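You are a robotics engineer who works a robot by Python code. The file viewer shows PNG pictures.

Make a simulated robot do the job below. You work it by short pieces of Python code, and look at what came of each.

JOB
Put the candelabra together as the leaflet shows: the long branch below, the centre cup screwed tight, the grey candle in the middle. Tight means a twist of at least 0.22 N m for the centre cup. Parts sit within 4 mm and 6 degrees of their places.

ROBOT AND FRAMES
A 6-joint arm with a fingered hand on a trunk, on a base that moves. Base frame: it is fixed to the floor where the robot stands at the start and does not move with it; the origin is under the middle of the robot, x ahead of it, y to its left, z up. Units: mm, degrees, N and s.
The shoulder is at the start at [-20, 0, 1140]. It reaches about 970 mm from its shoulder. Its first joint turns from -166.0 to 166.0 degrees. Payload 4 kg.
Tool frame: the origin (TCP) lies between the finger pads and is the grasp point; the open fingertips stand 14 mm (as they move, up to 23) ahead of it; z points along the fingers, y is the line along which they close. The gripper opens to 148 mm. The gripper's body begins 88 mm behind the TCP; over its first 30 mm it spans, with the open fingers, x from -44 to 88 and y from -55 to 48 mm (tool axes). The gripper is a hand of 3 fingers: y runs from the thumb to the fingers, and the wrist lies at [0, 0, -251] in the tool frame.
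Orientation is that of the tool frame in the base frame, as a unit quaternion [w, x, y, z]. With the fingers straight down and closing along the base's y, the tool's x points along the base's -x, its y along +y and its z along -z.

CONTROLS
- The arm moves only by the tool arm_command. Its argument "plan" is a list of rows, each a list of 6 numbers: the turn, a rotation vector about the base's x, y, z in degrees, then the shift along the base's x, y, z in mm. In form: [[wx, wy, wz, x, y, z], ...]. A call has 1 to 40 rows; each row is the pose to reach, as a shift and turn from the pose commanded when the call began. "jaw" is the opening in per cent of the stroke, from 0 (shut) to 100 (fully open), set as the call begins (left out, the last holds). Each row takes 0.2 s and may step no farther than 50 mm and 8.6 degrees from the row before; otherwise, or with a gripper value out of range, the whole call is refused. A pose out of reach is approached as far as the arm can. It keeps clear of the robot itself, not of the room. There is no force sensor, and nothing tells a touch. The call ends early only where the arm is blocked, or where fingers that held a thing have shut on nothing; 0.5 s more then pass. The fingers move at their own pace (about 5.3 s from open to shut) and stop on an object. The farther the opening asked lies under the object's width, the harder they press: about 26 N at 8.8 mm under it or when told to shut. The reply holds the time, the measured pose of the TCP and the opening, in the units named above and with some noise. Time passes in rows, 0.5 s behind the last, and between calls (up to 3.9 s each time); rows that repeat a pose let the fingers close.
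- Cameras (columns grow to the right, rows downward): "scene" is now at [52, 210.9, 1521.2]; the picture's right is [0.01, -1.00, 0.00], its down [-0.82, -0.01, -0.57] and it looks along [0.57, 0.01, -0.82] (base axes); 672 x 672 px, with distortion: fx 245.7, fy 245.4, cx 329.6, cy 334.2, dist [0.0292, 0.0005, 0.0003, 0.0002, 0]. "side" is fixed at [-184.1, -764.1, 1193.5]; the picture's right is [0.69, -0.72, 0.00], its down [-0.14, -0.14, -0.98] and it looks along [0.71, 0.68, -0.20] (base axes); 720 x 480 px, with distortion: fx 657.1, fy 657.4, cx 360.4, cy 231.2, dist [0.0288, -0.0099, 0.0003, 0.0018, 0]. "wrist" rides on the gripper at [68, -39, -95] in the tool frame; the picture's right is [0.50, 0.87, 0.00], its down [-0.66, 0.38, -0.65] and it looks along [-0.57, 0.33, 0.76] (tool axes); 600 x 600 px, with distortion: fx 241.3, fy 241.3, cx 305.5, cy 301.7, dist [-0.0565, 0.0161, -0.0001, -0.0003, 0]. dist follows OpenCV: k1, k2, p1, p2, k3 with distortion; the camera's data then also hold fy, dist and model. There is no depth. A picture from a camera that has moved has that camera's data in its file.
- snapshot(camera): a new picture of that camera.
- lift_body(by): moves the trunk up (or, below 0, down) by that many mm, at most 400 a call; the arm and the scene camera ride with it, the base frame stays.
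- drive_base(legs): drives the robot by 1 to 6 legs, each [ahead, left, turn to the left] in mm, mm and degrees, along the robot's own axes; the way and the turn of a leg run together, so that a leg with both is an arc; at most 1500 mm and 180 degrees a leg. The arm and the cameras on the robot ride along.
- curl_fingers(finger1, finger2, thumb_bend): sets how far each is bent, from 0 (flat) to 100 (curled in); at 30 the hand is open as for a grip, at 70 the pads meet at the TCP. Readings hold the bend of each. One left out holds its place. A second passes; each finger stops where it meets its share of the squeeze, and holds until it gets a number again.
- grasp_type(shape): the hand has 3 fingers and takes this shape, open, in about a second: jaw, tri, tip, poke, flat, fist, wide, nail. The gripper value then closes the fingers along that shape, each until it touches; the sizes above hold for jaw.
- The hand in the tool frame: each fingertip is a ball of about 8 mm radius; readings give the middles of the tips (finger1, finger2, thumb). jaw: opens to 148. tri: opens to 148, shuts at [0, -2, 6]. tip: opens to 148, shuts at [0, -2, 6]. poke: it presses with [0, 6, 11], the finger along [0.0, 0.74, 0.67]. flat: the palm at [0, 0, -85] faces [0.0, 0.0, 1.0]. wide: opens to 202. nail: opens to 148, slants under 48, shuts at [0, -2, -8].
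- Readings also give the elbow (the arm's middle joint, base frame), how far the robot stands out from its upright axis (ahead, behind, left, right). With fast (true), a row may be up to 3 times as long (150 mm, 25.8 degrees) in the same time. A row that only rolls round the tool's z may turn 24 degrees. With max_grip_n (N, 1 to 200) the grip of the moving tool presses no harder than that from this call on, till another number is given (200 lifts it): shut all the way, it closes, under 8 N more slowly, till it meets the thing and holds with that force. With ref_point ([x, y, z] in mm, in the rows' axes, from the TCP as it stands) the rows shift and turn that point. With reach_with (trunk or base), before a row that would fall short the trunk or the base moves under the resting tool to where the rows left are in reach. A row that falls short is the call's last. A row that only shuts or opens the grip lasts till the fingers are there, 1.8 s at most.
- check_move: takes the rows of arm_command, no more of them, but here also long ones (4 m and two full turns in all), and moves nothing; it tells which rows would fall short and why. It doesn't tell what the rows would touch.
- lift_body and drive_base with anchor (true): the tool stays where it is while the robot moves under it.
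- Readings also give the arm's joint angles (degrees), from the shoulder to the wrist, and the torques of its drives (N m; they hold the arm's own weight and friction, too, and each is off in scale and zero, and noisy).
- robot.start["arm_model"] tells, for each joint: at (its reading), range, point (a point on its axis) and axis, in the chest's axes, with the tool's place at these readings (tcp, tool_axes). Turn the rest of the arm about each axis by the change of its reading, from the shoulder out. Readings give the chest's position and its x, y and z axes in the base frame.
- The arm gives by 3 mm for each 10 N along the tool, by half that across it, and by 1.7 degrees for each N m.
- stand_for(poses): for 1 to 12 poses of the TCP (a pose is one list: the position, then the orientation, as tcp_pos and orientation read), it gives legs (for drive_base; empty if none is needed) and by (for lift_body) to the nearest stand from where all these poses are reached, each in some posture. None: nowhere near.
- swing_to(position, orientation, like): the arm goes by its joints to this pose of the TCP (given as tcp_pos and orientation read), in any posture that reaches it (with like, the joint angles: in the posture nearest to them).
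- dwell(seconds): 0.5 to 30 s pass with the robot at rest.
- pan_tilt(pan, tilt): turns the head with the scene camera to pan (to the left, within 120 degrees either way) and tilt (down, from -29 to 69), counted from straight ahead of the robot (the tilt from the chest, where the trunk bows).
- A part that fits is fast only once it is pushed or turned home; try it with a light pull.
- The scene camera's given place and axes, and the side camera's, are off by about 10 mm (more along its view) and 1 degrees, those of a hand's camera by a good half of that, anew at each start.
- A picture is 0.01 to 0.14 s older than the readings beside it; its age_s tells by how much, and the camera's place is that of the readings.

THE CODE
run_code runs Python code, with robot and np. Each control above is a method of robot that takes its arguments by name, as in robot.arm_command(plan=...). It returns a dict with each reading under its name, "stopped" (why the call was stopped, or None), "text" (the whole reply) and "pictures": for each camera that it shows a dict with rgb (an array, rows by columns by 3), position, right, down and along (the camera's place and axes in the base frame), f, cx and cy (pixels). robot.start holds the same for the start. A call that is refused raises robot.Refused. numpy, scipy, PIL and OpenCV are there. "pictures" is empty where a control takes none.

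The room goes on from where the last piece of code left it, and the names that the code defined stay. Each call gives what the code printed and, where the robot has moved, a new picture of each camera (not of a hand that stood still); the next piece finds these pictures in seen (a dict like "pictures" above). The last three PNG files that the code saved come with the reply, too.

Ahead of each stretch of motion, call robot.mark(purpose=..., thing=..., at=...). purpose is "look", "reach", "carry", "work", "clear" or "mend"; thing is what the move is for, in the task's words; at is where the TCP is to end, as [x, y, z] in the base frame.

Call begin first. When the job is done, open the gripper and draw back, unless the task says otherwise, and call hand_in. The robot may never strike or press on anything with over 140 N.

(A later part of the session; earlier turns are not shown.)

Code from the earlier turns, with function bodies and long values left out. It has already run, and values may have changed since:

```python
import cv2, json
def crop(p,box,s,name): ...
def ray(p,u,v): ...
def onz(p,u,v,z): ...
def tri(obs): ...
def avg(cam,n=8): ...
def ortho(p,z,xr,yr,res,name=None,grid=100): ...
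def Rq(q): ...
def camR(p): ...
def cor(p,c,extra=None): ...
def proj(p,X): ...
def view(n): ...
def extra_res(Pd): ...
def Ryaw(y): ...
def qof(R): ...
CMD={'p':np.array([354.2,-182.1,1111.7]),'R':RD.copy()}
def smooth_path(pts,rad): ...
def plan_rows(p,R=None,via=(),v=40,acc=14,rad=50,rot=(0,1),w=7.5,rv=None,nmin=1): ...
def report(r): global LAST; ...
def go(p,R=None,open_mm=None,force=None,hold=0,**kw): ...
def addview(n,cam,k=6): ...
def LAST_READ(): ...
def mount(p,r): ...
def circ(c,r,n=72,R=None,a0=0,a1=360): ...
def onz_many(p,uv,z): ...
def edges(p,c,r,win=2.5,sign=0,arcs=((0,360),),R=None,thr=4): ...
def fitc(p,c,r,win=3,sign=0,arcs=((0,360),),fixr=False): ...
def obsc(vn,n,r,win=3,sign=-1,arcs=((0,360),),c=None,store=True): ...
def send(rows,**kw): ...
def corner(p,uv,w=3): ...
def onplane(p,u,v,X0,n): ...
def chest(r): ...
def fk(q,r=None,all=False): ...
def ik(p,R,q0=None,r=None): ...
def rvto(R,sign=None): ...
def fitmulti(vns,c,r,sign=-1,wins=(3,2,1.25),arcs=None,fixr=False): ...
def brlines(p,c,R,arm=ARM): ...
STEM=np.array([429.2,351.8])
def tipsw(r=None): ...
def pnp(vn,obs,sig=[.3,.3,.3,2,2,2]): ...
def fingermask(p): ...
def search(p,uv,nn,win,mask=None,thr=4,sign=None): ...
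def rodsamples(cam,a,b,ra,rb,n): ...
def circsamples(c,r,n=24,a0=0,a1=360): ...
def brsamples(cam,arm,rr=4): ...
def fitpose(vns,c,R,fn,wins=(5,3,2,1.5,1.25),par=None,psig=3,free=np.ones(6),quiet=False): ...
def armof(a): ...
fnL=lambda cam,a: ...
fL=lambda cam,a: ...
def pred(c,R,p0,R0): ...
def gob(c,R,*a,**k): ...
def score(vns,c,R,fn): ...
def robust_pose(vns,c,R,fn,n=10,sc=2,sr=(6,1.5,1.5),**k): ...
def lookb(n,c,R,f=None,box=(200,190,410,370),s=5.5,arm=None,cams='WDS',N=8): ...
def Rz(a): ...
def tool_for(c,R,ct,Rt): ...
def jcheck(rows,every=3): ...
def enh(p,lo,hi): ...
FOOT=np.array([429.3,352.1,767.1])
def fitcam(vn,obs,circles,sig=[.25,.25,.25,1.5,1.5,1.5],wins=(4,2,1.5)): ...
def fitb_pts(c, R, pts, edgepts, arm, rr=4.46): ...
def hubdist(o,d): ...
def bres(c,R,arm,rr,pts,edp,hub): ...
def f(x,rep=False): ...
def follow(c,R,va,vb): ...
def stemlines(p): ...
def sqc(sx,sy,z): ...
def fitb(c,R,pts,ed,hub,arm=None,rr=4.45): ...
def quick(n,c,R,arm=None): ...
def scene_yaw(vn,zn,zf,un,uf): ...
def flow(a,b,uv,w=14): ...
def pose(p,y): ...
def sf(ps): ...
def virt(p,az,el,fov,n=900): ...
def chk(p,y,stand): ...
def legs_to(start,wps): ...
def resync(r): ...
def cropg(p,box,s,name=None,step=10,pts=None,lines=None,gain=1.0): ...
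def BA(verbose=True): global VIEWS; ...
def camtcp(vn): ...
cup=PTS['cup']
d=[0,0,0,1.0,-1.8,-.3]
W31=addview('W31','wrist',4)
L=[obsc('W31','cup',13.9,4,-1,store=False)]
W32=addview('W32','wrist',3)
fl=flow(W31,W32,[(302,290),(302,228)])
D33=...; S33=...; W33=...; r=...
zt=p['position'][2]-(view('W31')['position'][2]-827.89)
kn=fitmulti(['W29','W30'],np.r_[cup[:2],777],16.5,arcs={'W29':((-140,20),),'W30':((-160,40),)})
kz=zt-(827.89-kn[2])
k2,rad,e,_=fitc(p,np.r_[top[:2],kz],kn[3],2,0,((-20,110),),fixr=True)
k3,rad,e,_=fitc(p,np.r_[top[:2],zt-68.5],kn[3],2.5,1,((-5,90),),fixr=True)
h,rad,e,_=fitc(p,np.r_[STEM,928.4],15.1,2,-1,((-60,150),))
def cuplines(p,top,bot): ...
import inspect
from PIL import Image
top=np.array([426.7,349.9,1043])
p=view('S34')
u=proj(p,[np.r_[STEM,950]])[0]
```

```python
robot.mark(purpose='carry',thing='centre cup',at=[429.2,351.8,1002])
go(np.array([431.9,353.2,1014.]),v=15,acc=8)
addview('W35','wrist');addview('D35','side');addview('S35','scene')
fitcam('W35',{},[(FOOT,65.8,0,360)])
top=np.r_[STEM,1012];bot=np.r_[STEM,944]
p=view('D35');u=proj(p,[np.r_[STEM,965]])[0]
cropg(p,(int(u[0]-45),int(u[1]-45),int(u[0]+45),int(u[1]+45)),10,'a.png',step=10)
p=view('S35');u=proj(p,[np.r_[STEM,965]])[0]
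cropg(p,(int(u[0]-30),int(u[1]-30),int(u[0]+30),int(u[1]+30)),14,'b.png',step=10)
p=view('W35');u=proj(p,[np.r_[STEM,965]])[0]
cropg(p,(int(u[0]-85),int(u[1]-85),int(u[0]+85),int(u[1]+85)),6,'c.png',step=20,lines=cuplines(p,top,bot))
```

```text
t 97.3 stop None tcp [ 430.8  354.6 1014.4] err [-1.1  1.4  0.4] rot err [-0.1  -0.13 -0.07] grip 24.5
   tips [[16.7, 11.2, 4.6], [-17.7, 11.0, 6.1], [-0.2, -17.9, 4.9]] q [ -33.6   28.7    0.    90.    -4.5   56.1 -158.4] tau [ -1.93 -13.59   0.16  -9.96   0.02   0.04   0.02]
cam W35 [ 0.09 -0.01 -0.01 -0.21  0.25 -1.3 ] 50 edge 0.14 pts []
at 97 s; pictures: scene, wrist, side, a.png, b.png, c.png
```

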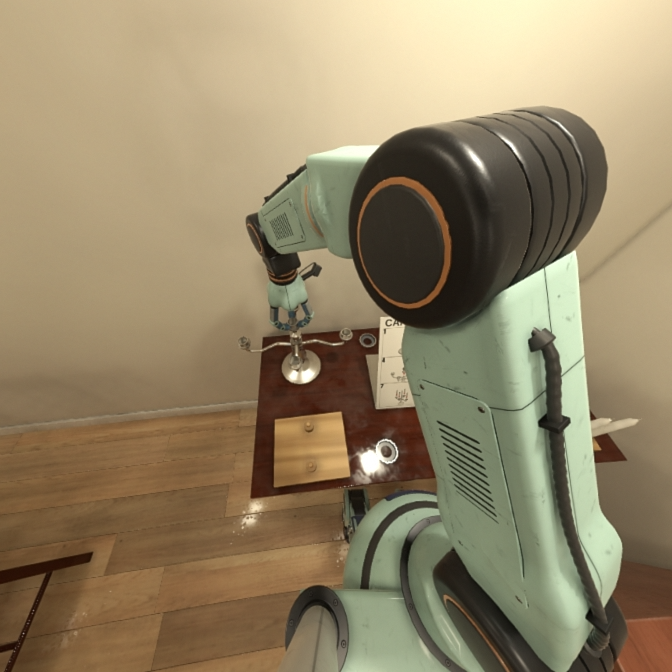

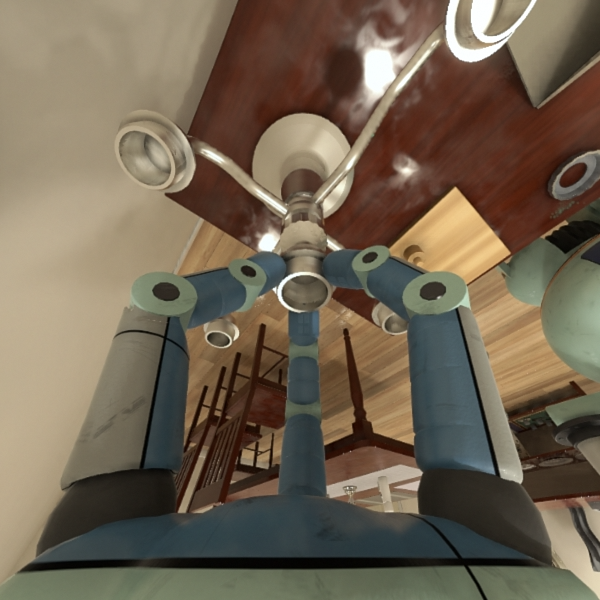

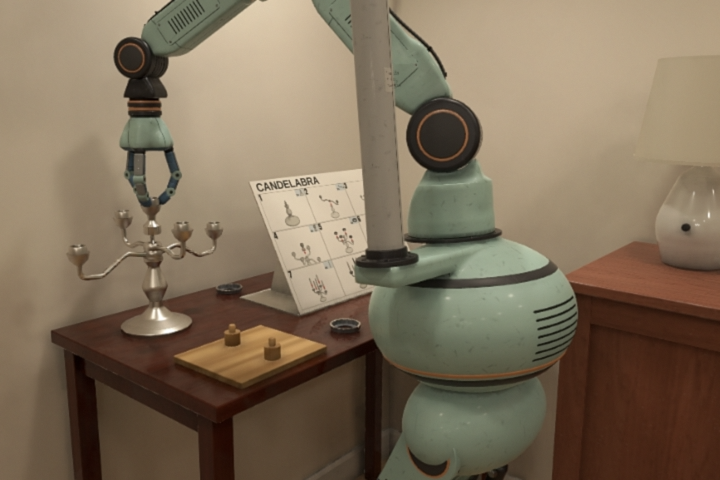

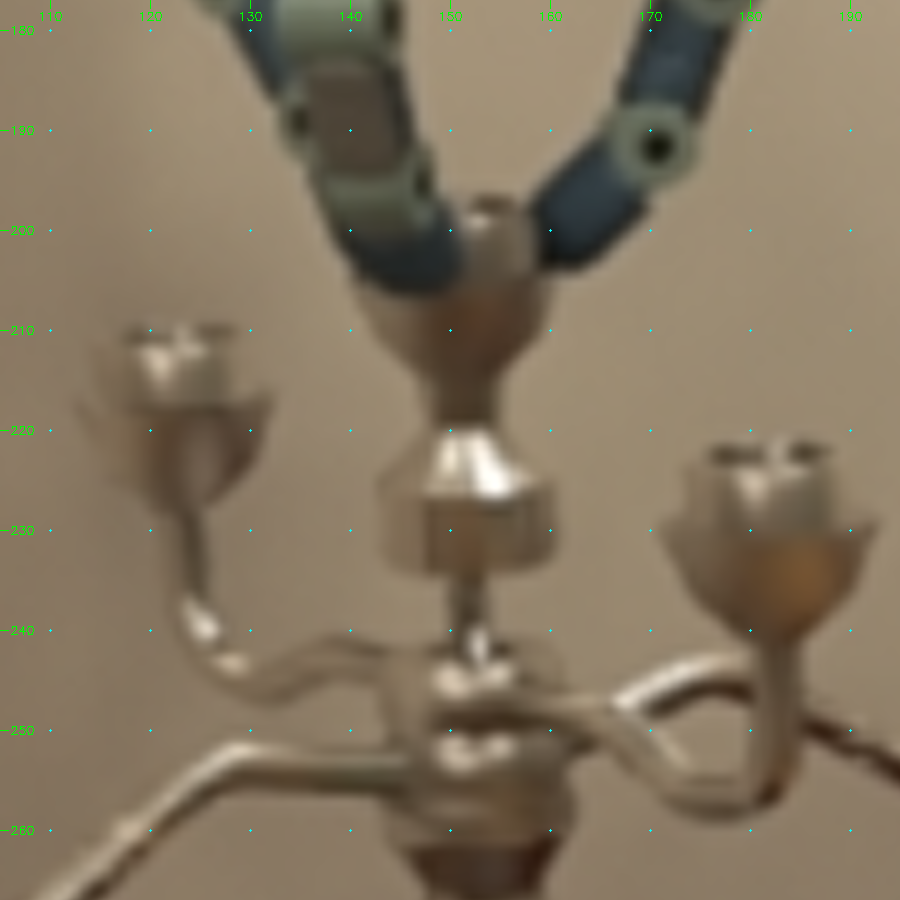

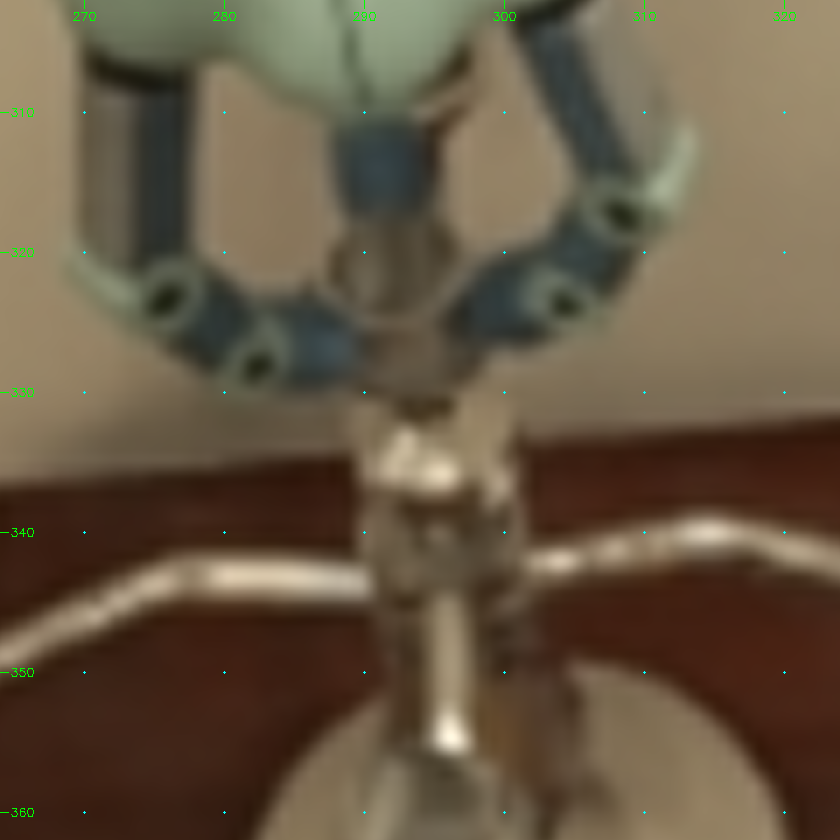

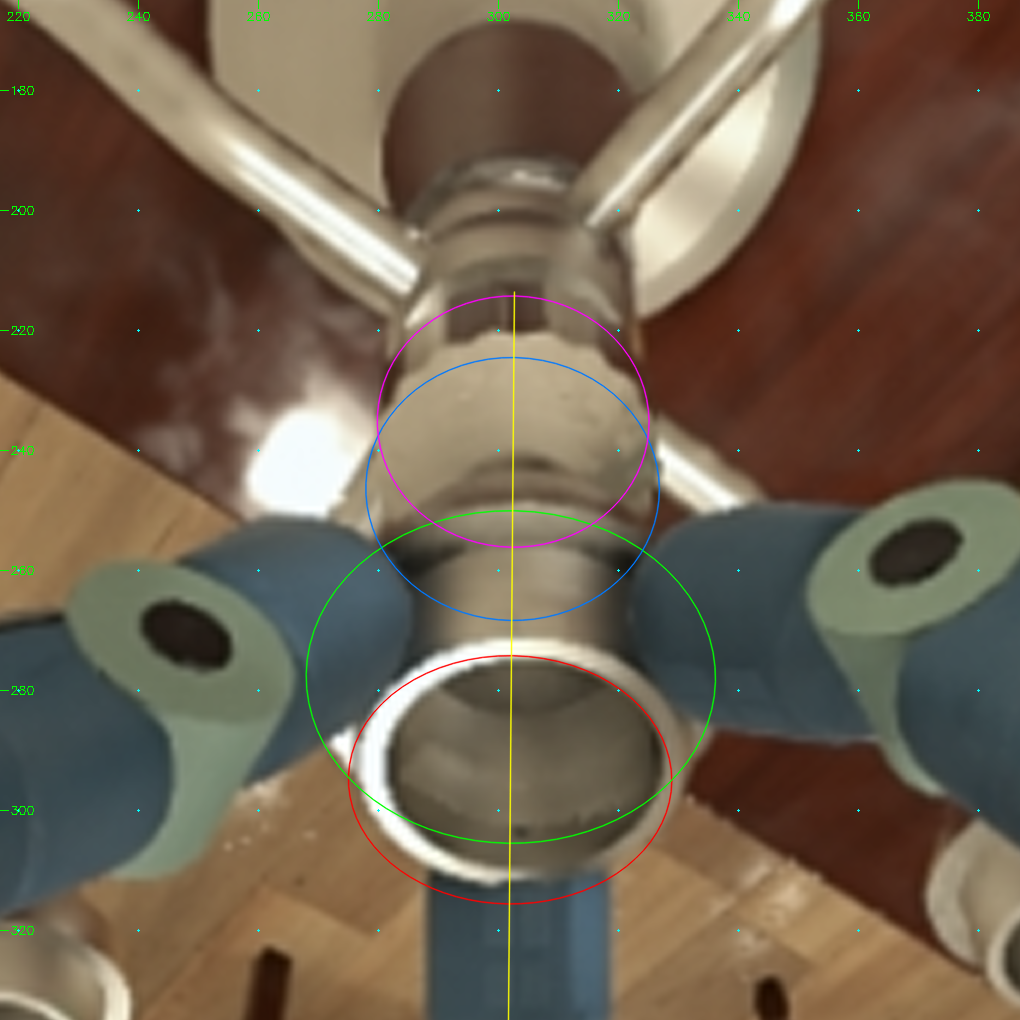

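```python
p=view('W35')
for z in (1011,1012,1013,1014):
    c,r_,e,E=fitc(p,[430.5,353,z],11.7,3,0);print(z,c,r_,e)
print(camtcp('W35'))
P=[]
for i in range(10):
    r=robot.snapshot(camera='wrist');P.append(r['tcp_pos']+r['joint torques'])
print(np.mean(P,0).round(2),np.std(P,0).round(2))
p=view('D35');u=proj(p,[np.r_[STEM,965]])[0]
cropg(p,(int(u[0]-35),int(u[1]-35),int(u[0]+35),int(u[1]+35)),13,'a.png',step=10,lines=cuplines(p,top,bot)+stemlines(p))
```

```text
1011 [ 430.85  351.66 1011.  ] 11.853767528414924 0.06084358873340179
1012 [ 431.47  352.2  1012.  ] 11.7302404161538 0.059009578890412584
1013 [ 432.08  352.74 1013.  ] 11.607247571792824 0.058736906336122274
1014 [ 431.44  353.89 1014.  ] 12.308287757821601 0.14937441771582982
[ 431.72  354.06 1012.26]
Traceback (most recent call last):
  File "code69", line 7, in <module>
    r=robot.snapshot(camera='wrist');P.append(r['tcp_pos']+r['joint torques'])
                                              ~^^^^^^^^^^^
KeyError: 'tcp_pos'
at 97 s; pictures: none, as the robot has not moved
```

```python
p=view('D35');u=proj(p,[np.r_[STEM,965]])[0]
cropg(p,(int(u[0]-35),int(u[1]-35),int(u[0]+35),int(u[1]+35)),13,'a.png',step=10,lines=cuplines(p,top,bot)+stemlines(p))
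p=view('S35');u=proj(p,[np.r_[STEM,965]])[0]
cropg(p,(int(u[0]-25),int(u[1]-25),int(u[0]+25),int(u[1]+35)),16,'b.png',step=10,lines=cuplines(p,top,bot)+stemlines(p),gain=1.4)
print(p['position'])
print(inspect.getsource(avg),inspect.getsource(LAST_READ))
```

```text
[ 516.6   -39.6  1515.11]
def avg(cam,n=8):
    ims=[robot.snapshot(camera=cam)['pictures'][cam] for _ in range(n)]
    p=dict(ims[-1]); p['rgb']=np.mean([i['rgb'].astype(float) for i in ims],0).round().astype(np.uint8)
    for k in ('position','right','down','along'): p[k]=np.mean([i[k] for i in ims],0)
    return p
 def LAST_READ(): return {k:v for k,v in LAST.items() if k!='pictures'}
at 97 s; pictures: a.png, b.png
```

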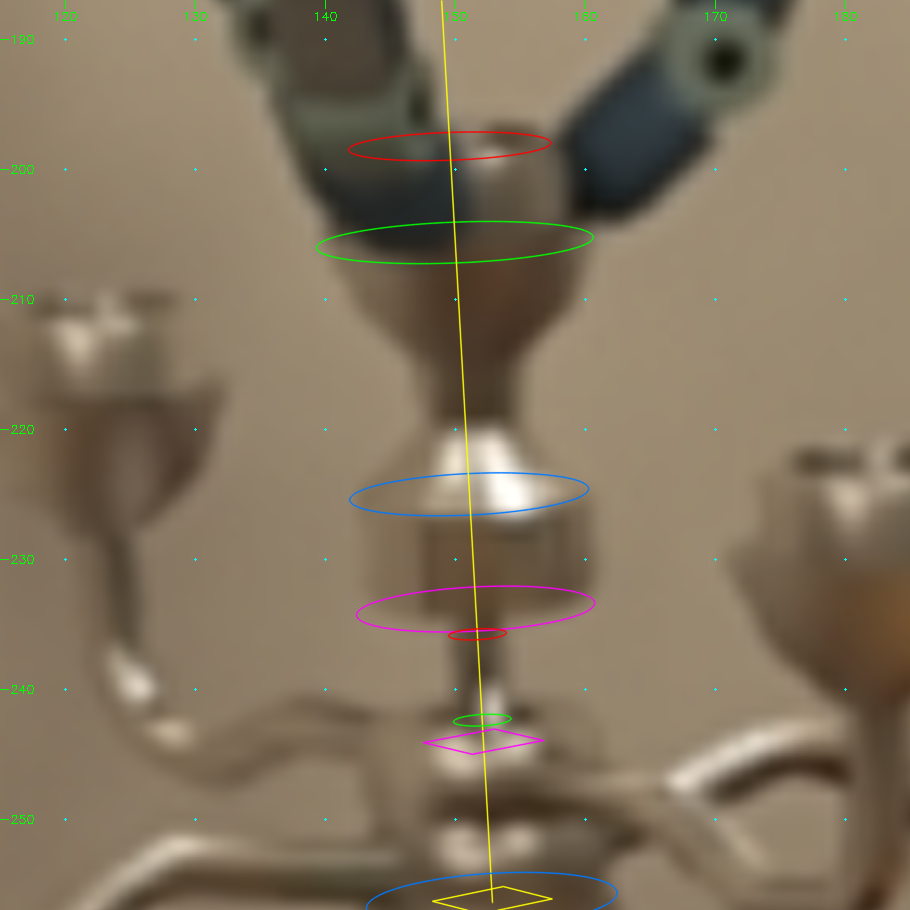

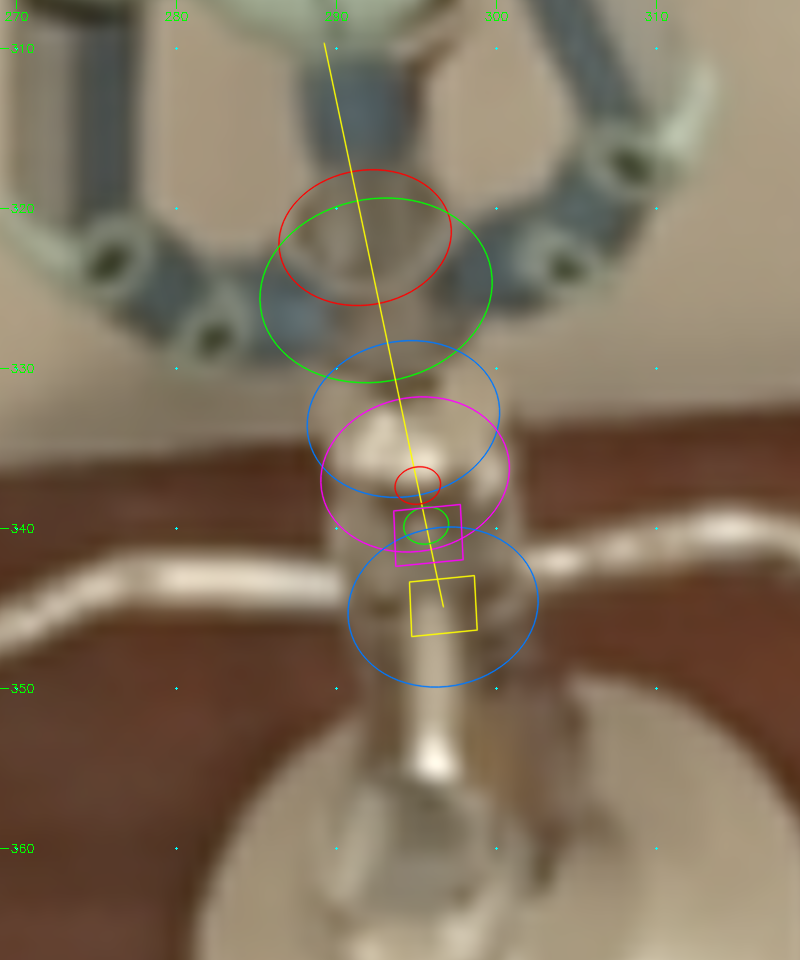

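```python
send([[0,0,0,-1.2,-.5,-1.5],[0,0,0,-1.5,-.6,-4],[0,0,0,-1.5,-.6,-6.5],[0,0,0,-1.5,-.6,-8]])
addview('W36','wrist');addview('D36','side')
fitcam('W36',{},[(FOOT,65.8,0,360)])
print(flow(view('W35'),view('W36'),[(302,292),(302,232),(150,155),(300,140)]))
print(flow(view('D35'),view('D36'),[(152,226),(171,191),(183,228),(153,250)],w=7))
top=np.r_[STEM,1004];bot=np.r_[STEM,936]
p=view('D36');u=proj(p,[np.r_[STEM,965]])[0]
cropg(p,(int(u[0]-35),int(u[1]-35),int(u[0]+35),int(u[1]+35)),13,'a.png',step=10,lines=cuplines(p,top,bot))
p=view('W36');u=proj(p,[np.r_[STEM,965]])[0]
cropg(p,(int(u[0]-85),int(u[1]-85),int(u[0]+85),int(u[1]+85)),6,'c.png',step=20,lines=cuplines(p,top,bot))
```

```text
t 98.4 stop None tcp [ 429.3  353.6 1005.4] err [-1.1  1.  -0.6] rot err [-0.34 -0.04 -0.07] grip 24.3
   tips [[16.9, 11.7, 6.2], [-17.7, 11.0, 6.1], [-0.2, -17.9, 4.9]] q [ -33.7   29.2    0.    90.5   -4.5   55.  -158.3] tau [ -0.6  -13.32   0.11  -9.67  -0.15   0.04  -0.07]
cam W36 [ 0.12  0.04 -0.02 -0.39  0.55 -0.69] 48 edge 0.16 pts []
[[ 0.12 -0.15]
 [-0.22  0.31]
 [-9.6  -1.35]
 [-0.3  -0.57]]
[[-0.3   4.16]
 [-0.22  4.18]
 [-0.    0.  ]
 [ 0.04  0.01]]
at 98 s; pictures: scene, wrist, side, a.png, c.png
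```

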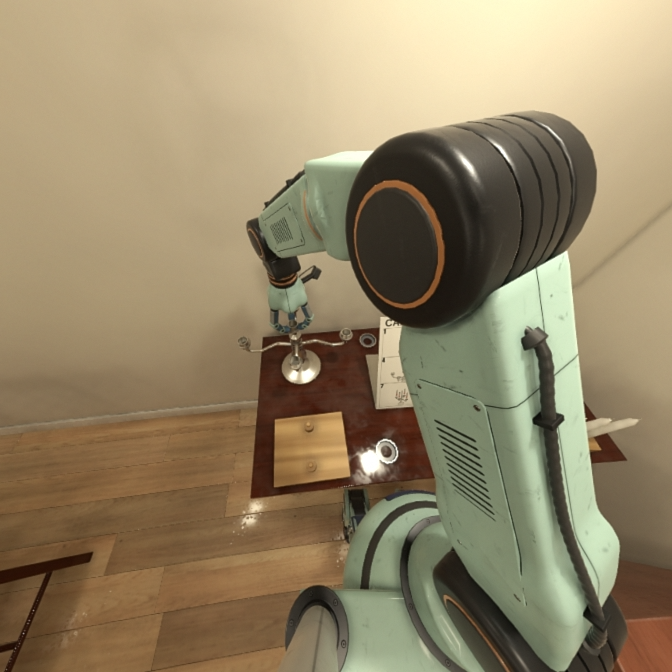

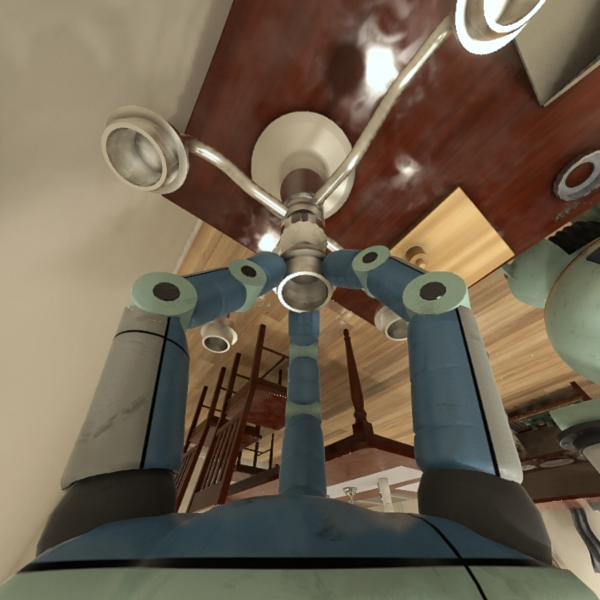

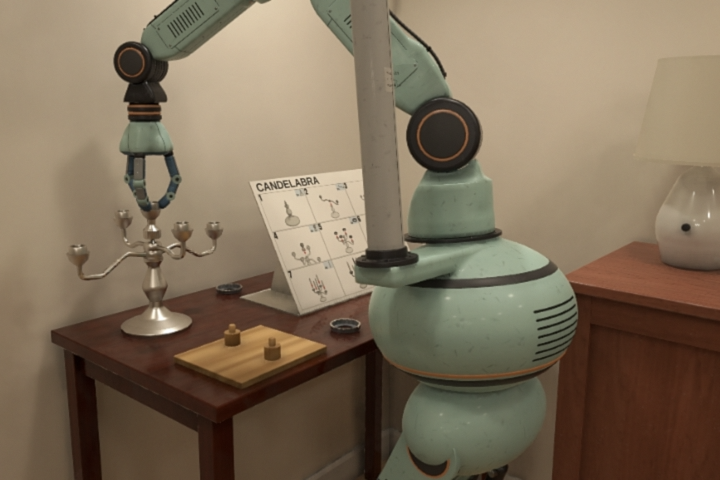

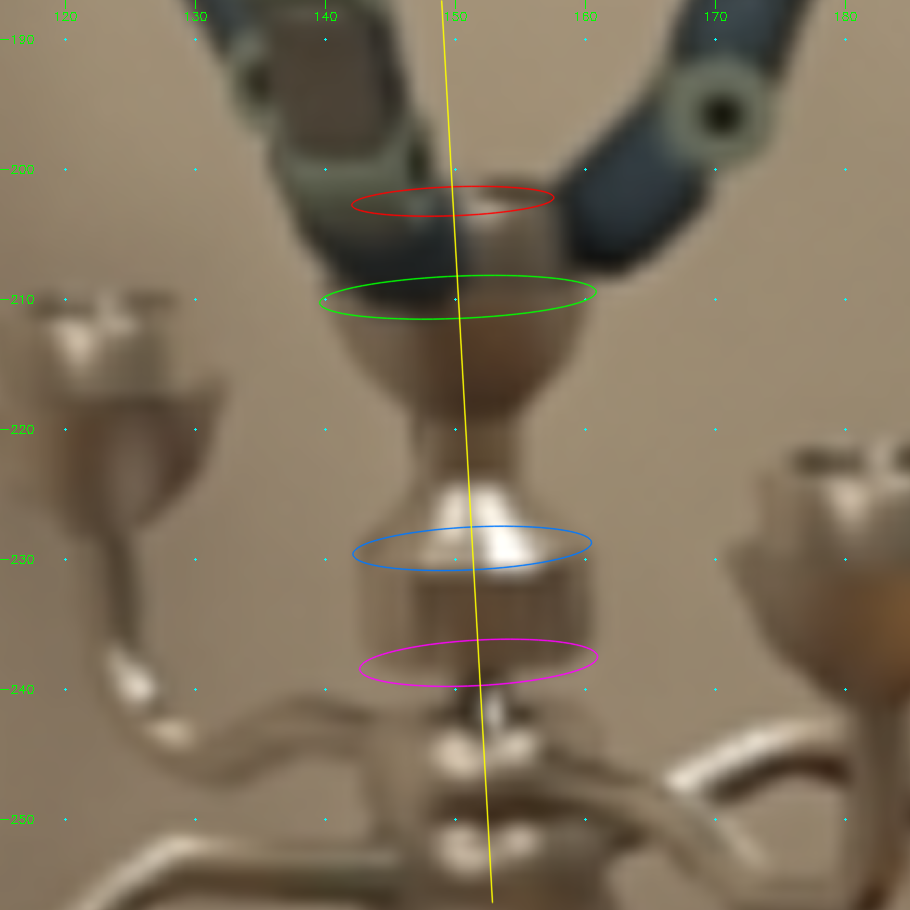

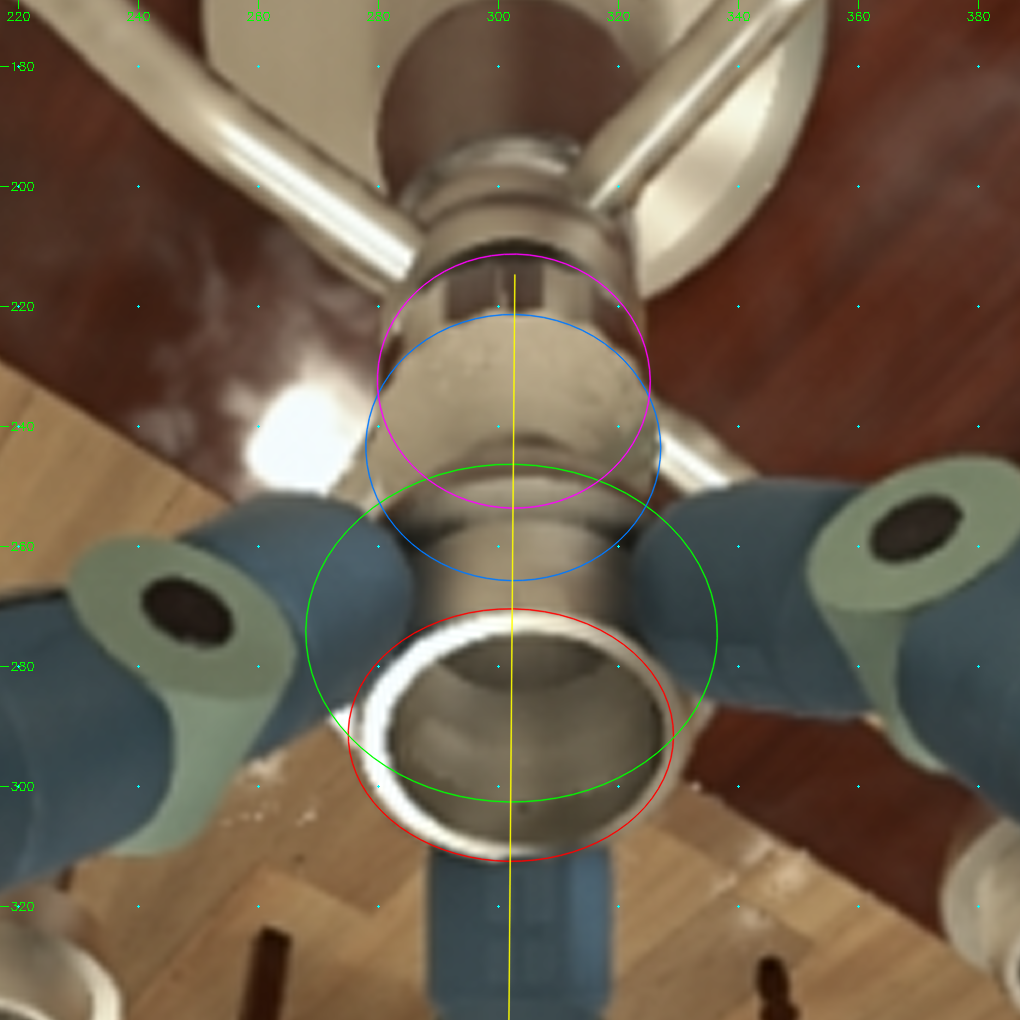

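```python
send([[0,0,0,-.2,.1,-2],[0,0,0,-.3,.2,-4]])
addview('W37','wrist');addview('D37','side')
print(flow(view('W36'),view('W37'),[(302,292),(302,232),(150,155),(300,140)]))
print(flow(view('D36'),view('D37'),[(152,228),(171,195),(146,135),(183,228),(153,250)],w=7))
top=np.r_[STEM,1000];bot=np.r_[STEM,932]
p=view('D37');u=proj(p,[np.r_[STEM,965]])[0]
cropg(p,(int(u[0]-35),int(u[1]-35),int(u[0]+35),int(u[1]+35)),13,'a.png',step=10)
```

```text
t 99.1 stop None tcp [ 429.2  352.7 1002. ] err [-0.9 -0.1  0. ] rot err [-0.22 -0.14 -0.07] grip 24.0
   tips [[16.8, 11.4, 4.9], [-17.7, 11.0, 6.1], [0.1, -17.9, 6.5]] q [ -33.8   29.6    0.    90.6   -4.6   54.5 -158.1] tau [ -2.36 -13.07  -0.22 -10.31  -0.07   0.02   0.05]
[[ 0.08 -0.15]
 [ 0.53 -0.22]
 [-3.36  0.58]
 [ 0.5   0.11]]
[[ 0.1   2.57]
 [ 0.06  2.33]
 [-0.33  2.3 ]
 [-0.   -0.01]
 [-0.03  0.02]]
at 99 s; pictures: scene, wrist, side, a.png
```

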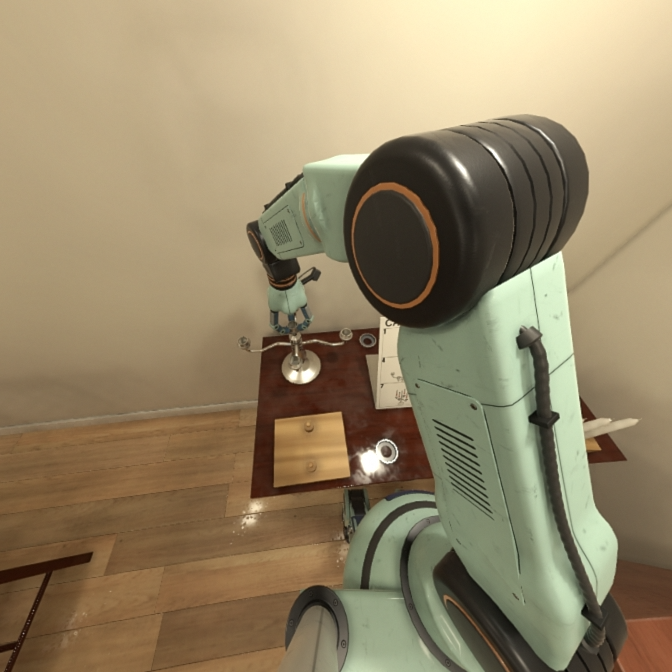

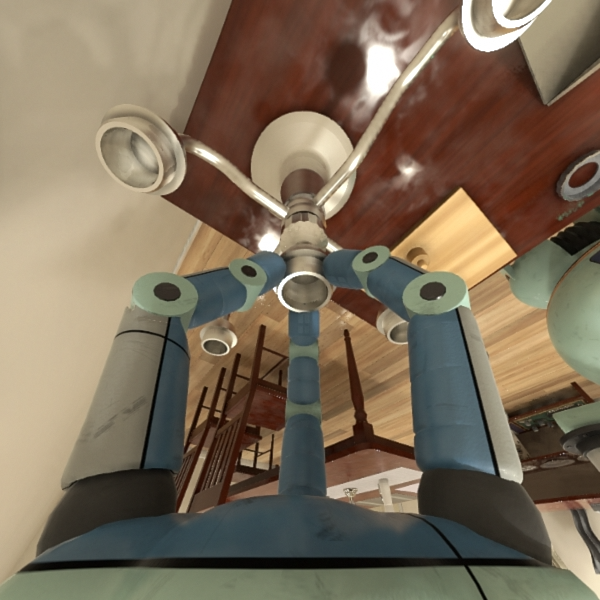

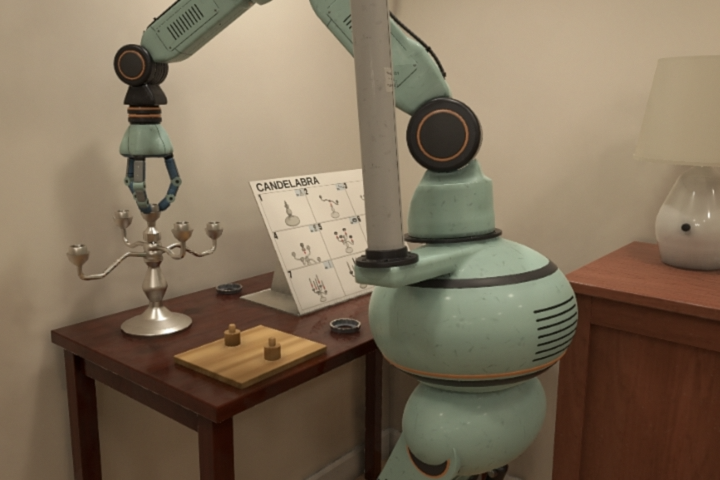

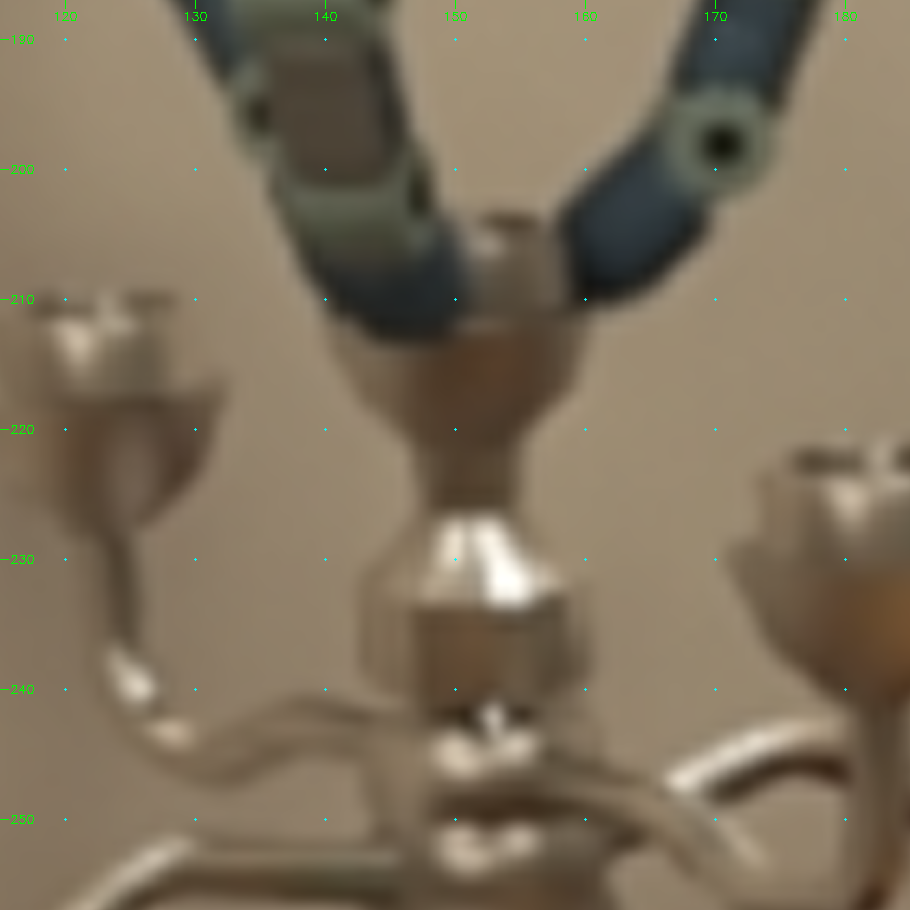

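```python
robot.mark(purpose='work',thing='centre cup',at=[429.2,351.8,998])
send([[0,0,0,0,0,-2],[0,0,-8,0,0,-3],[0,0,-24,0,0,-3.2],[0,0,-44,0,0,-3.3],[0,0,-64,0,0,-3.4],[0,0,-82,0,0,-3.5],[0,0,-90,0,0,-3.5]])
addview('W38','wrist');addview('D38','side')
print(flow(view('W37'),view('W38'),[(302,292),(302,232)]))
print(flow(view('D37'),view('D38'),[(152,230),(136,65),(183,228),(153,250),(77,253),(214,229)],w=7))
p=view('D38');u=proj(p,[np.r_[STEM,965]])[0]
cropg(p,(int(u[0]-35),int(u[1]-35),int(u[0]+35),int(u[1]+35)),13,'a.png',step=10)
```

```text
t 100.9 stop None tcp [ 430.4  352.3 1000.6] err [ 0.3 -0.5  2.1] rot err [-0.18  0.14  0.34] grip 23.6
   tips [[18.2, 10.3, 5.9], [-16.1, 12.4, 5.1], [0.1, -17.9, 6.5]] q [-33.6  29.5   0.   91.   -4.3  54.1 -68.8] tau [ -1.9  -11.83  -0.03 -10.54  -0.14  -0.98   0.05]
[[-22.3  -14.36]
 [ -0.19  -0.77]]
[[-0.02  0.71]
 [ 1.24  0.92]
 [-0.05 -0.02]
 [-0.04  0.03]
 [-0.02 -0.01]
 [ 0.   -0.02]]
at 101 s; pictures: scene, wrist, side, a.png
```

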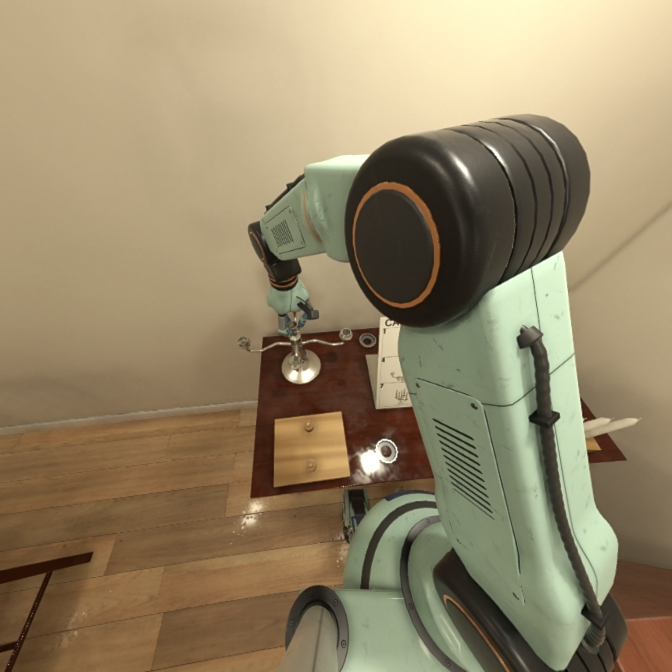

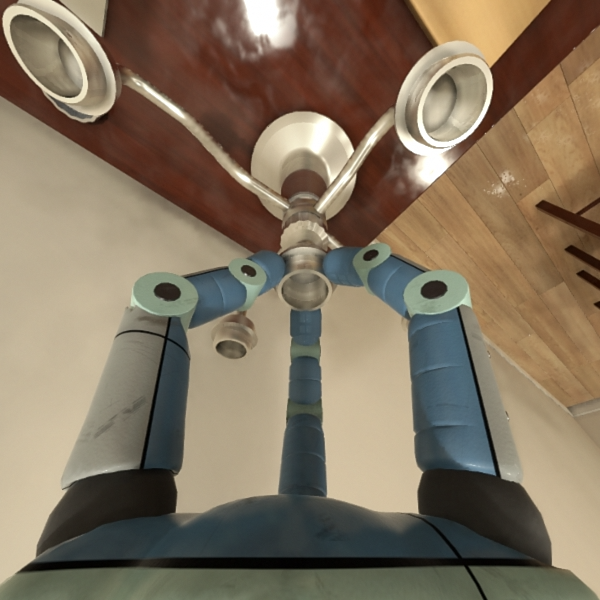

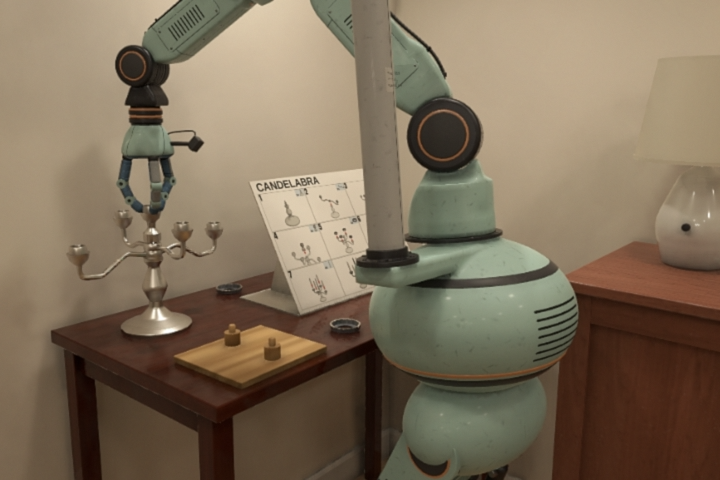

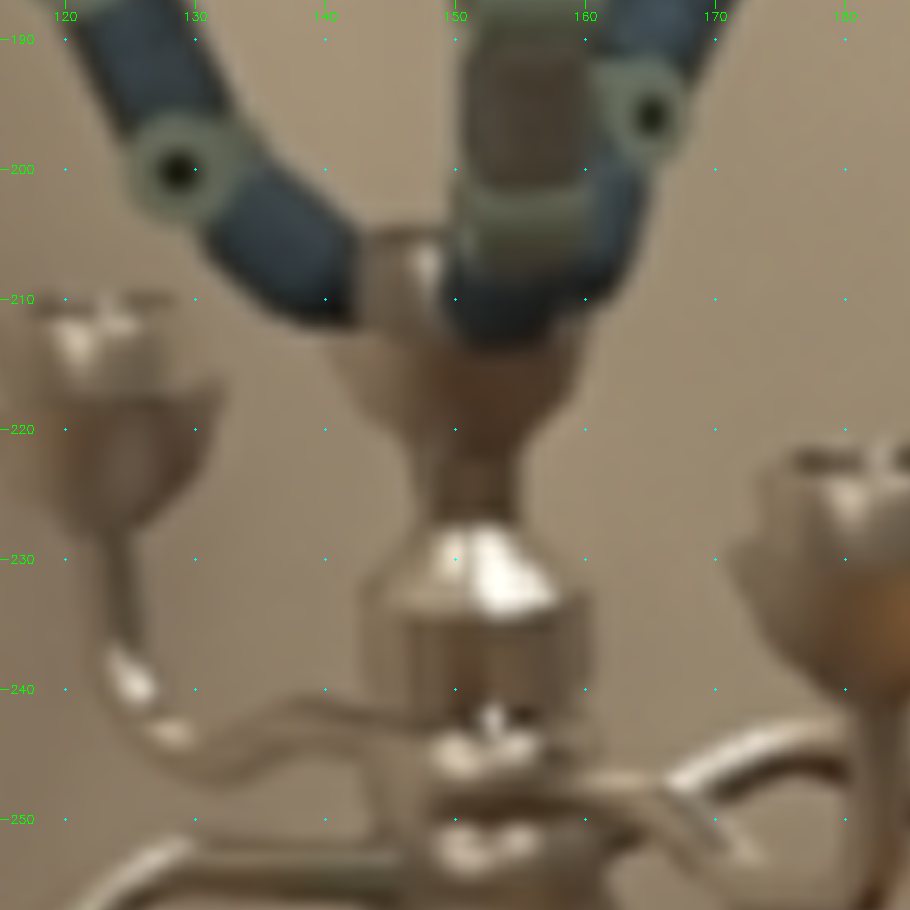

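```python
CUPPX=[(183,228),(77,253),(214,229),(123,216)]
WL=[view('W38')];DL=[view('D38')]
def turn(a,dz,**kw):
    n=int(np.ceil(abs(a)/21))+1
    k=np.arange(1,n+1);prof=np.minimum(np.minimum(k,n+1-k)-.45,1);u=np.cumsum(prof)/prof.sum()
    r=send([[0,0,float(a*t),0,0,float(dz*t)] for t in u],**kw)
    d=avg('side',3);w=avg('wrist',3);WL.append(w);DL.append(d)
    f=flow(view('D38'),d,CUPPX+[(152,230)],w=7);print('   cups',f.round(2).tolist())
    return r,np.abs(f[:4]).max()
for i in range(3):
    r,m=turn(-78,-0.25)
    if m>0.5 or abs(r['joint torques'][-1])>0.2: break
def strip(ims,box,s,name):
    a=[cv2.resize(i['rgb'][box[1]:box[3],box[0]:box[2]],None,fx=s,fy=s,interpolation=cv2.INTER_CUBIC) for i in ims]
    Image.fromarray(np.concatenate(a,1)).save(name)
strip(WL,(265,190,345,320),5,'a.png');strip(DL,(132,195,172,260),10,'b.png')
```

```text
t 102.4 stop None tcp [ 428.2  350.6 1000.4] err [-1.9  -2.2   2.15] rot err [-0.22 -0.05  0.01] grip 24.7
   tips [[18.1, 9.2, 5.1], [-16.3, 9.9, 5.1], [0.0, -20.3, 5.9]] q [-33.8  29.7   0.   90.9  -4.4  54.2   9.6] tau [  2.02 -12.18   0.2  -12.23  -1.15  -1.02   0.  ]
   cups [[0.0, -0.029999999329447746], [-0.009999999776482582, -0.009999999776482582], [-0.019999999552965164, -0.05000000074505806], [-0.05999999865889549, -0.10999999940395355], [0.07000000029802322, 0.10000000149011612]]
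t 103.8 stop None tcp [428.8 351.8 999.8] err [-1.3 -1.   1.8] rot err [ 0. -0. -0.] grip 24.7
   tips [[16.9, 9.8, 4.4], [-18.1, 10.2, 5.1], [0.0, -20.3, 5.9]] q [-33.8  29.6   0.   91.   -4.6  53.9  87.8] tau [  0.63 -12.48  -0.18  -8.95  -1.03  -0.11   0.06]
   cups [[0.009999999776482582, -0.009999999776482582], [0.0, -0.0], [-0.019999999552965164, -0.029999999329447746], [-0.029999999329447746, -0.019999999552965164], [-0.10999999940395355, 0.09000000357627869]]
t 105.2 stop None tcp [428.1 353.2 999. ] err [-2.    0.4   1.25] rot err [0.01 0.26 0.41] grip 24.4
   tips [[16.3, 11.3, 4.9], [-17.9, 10.5, 5.4], [-0.1, -19.2, 5.3]] q [-33.7  29.6   0.   91.1  -4.5  53.7 165.3] tau [  0.24 -10.32   0.01  -7.27  -0.34   0.34   0.02]
   cups [[0.019999999552965164, -0.019999999552965164], [-0.009999999776482582, -0.009999999776482582], [-0.009999999776482582, -0.0], [0.019999999552965164, -0.009999999776482582], [0.12999999523162842, 0.18000000715255737]]
at 105 s; pictures: scene, wrist, side, a.png, b.png
```

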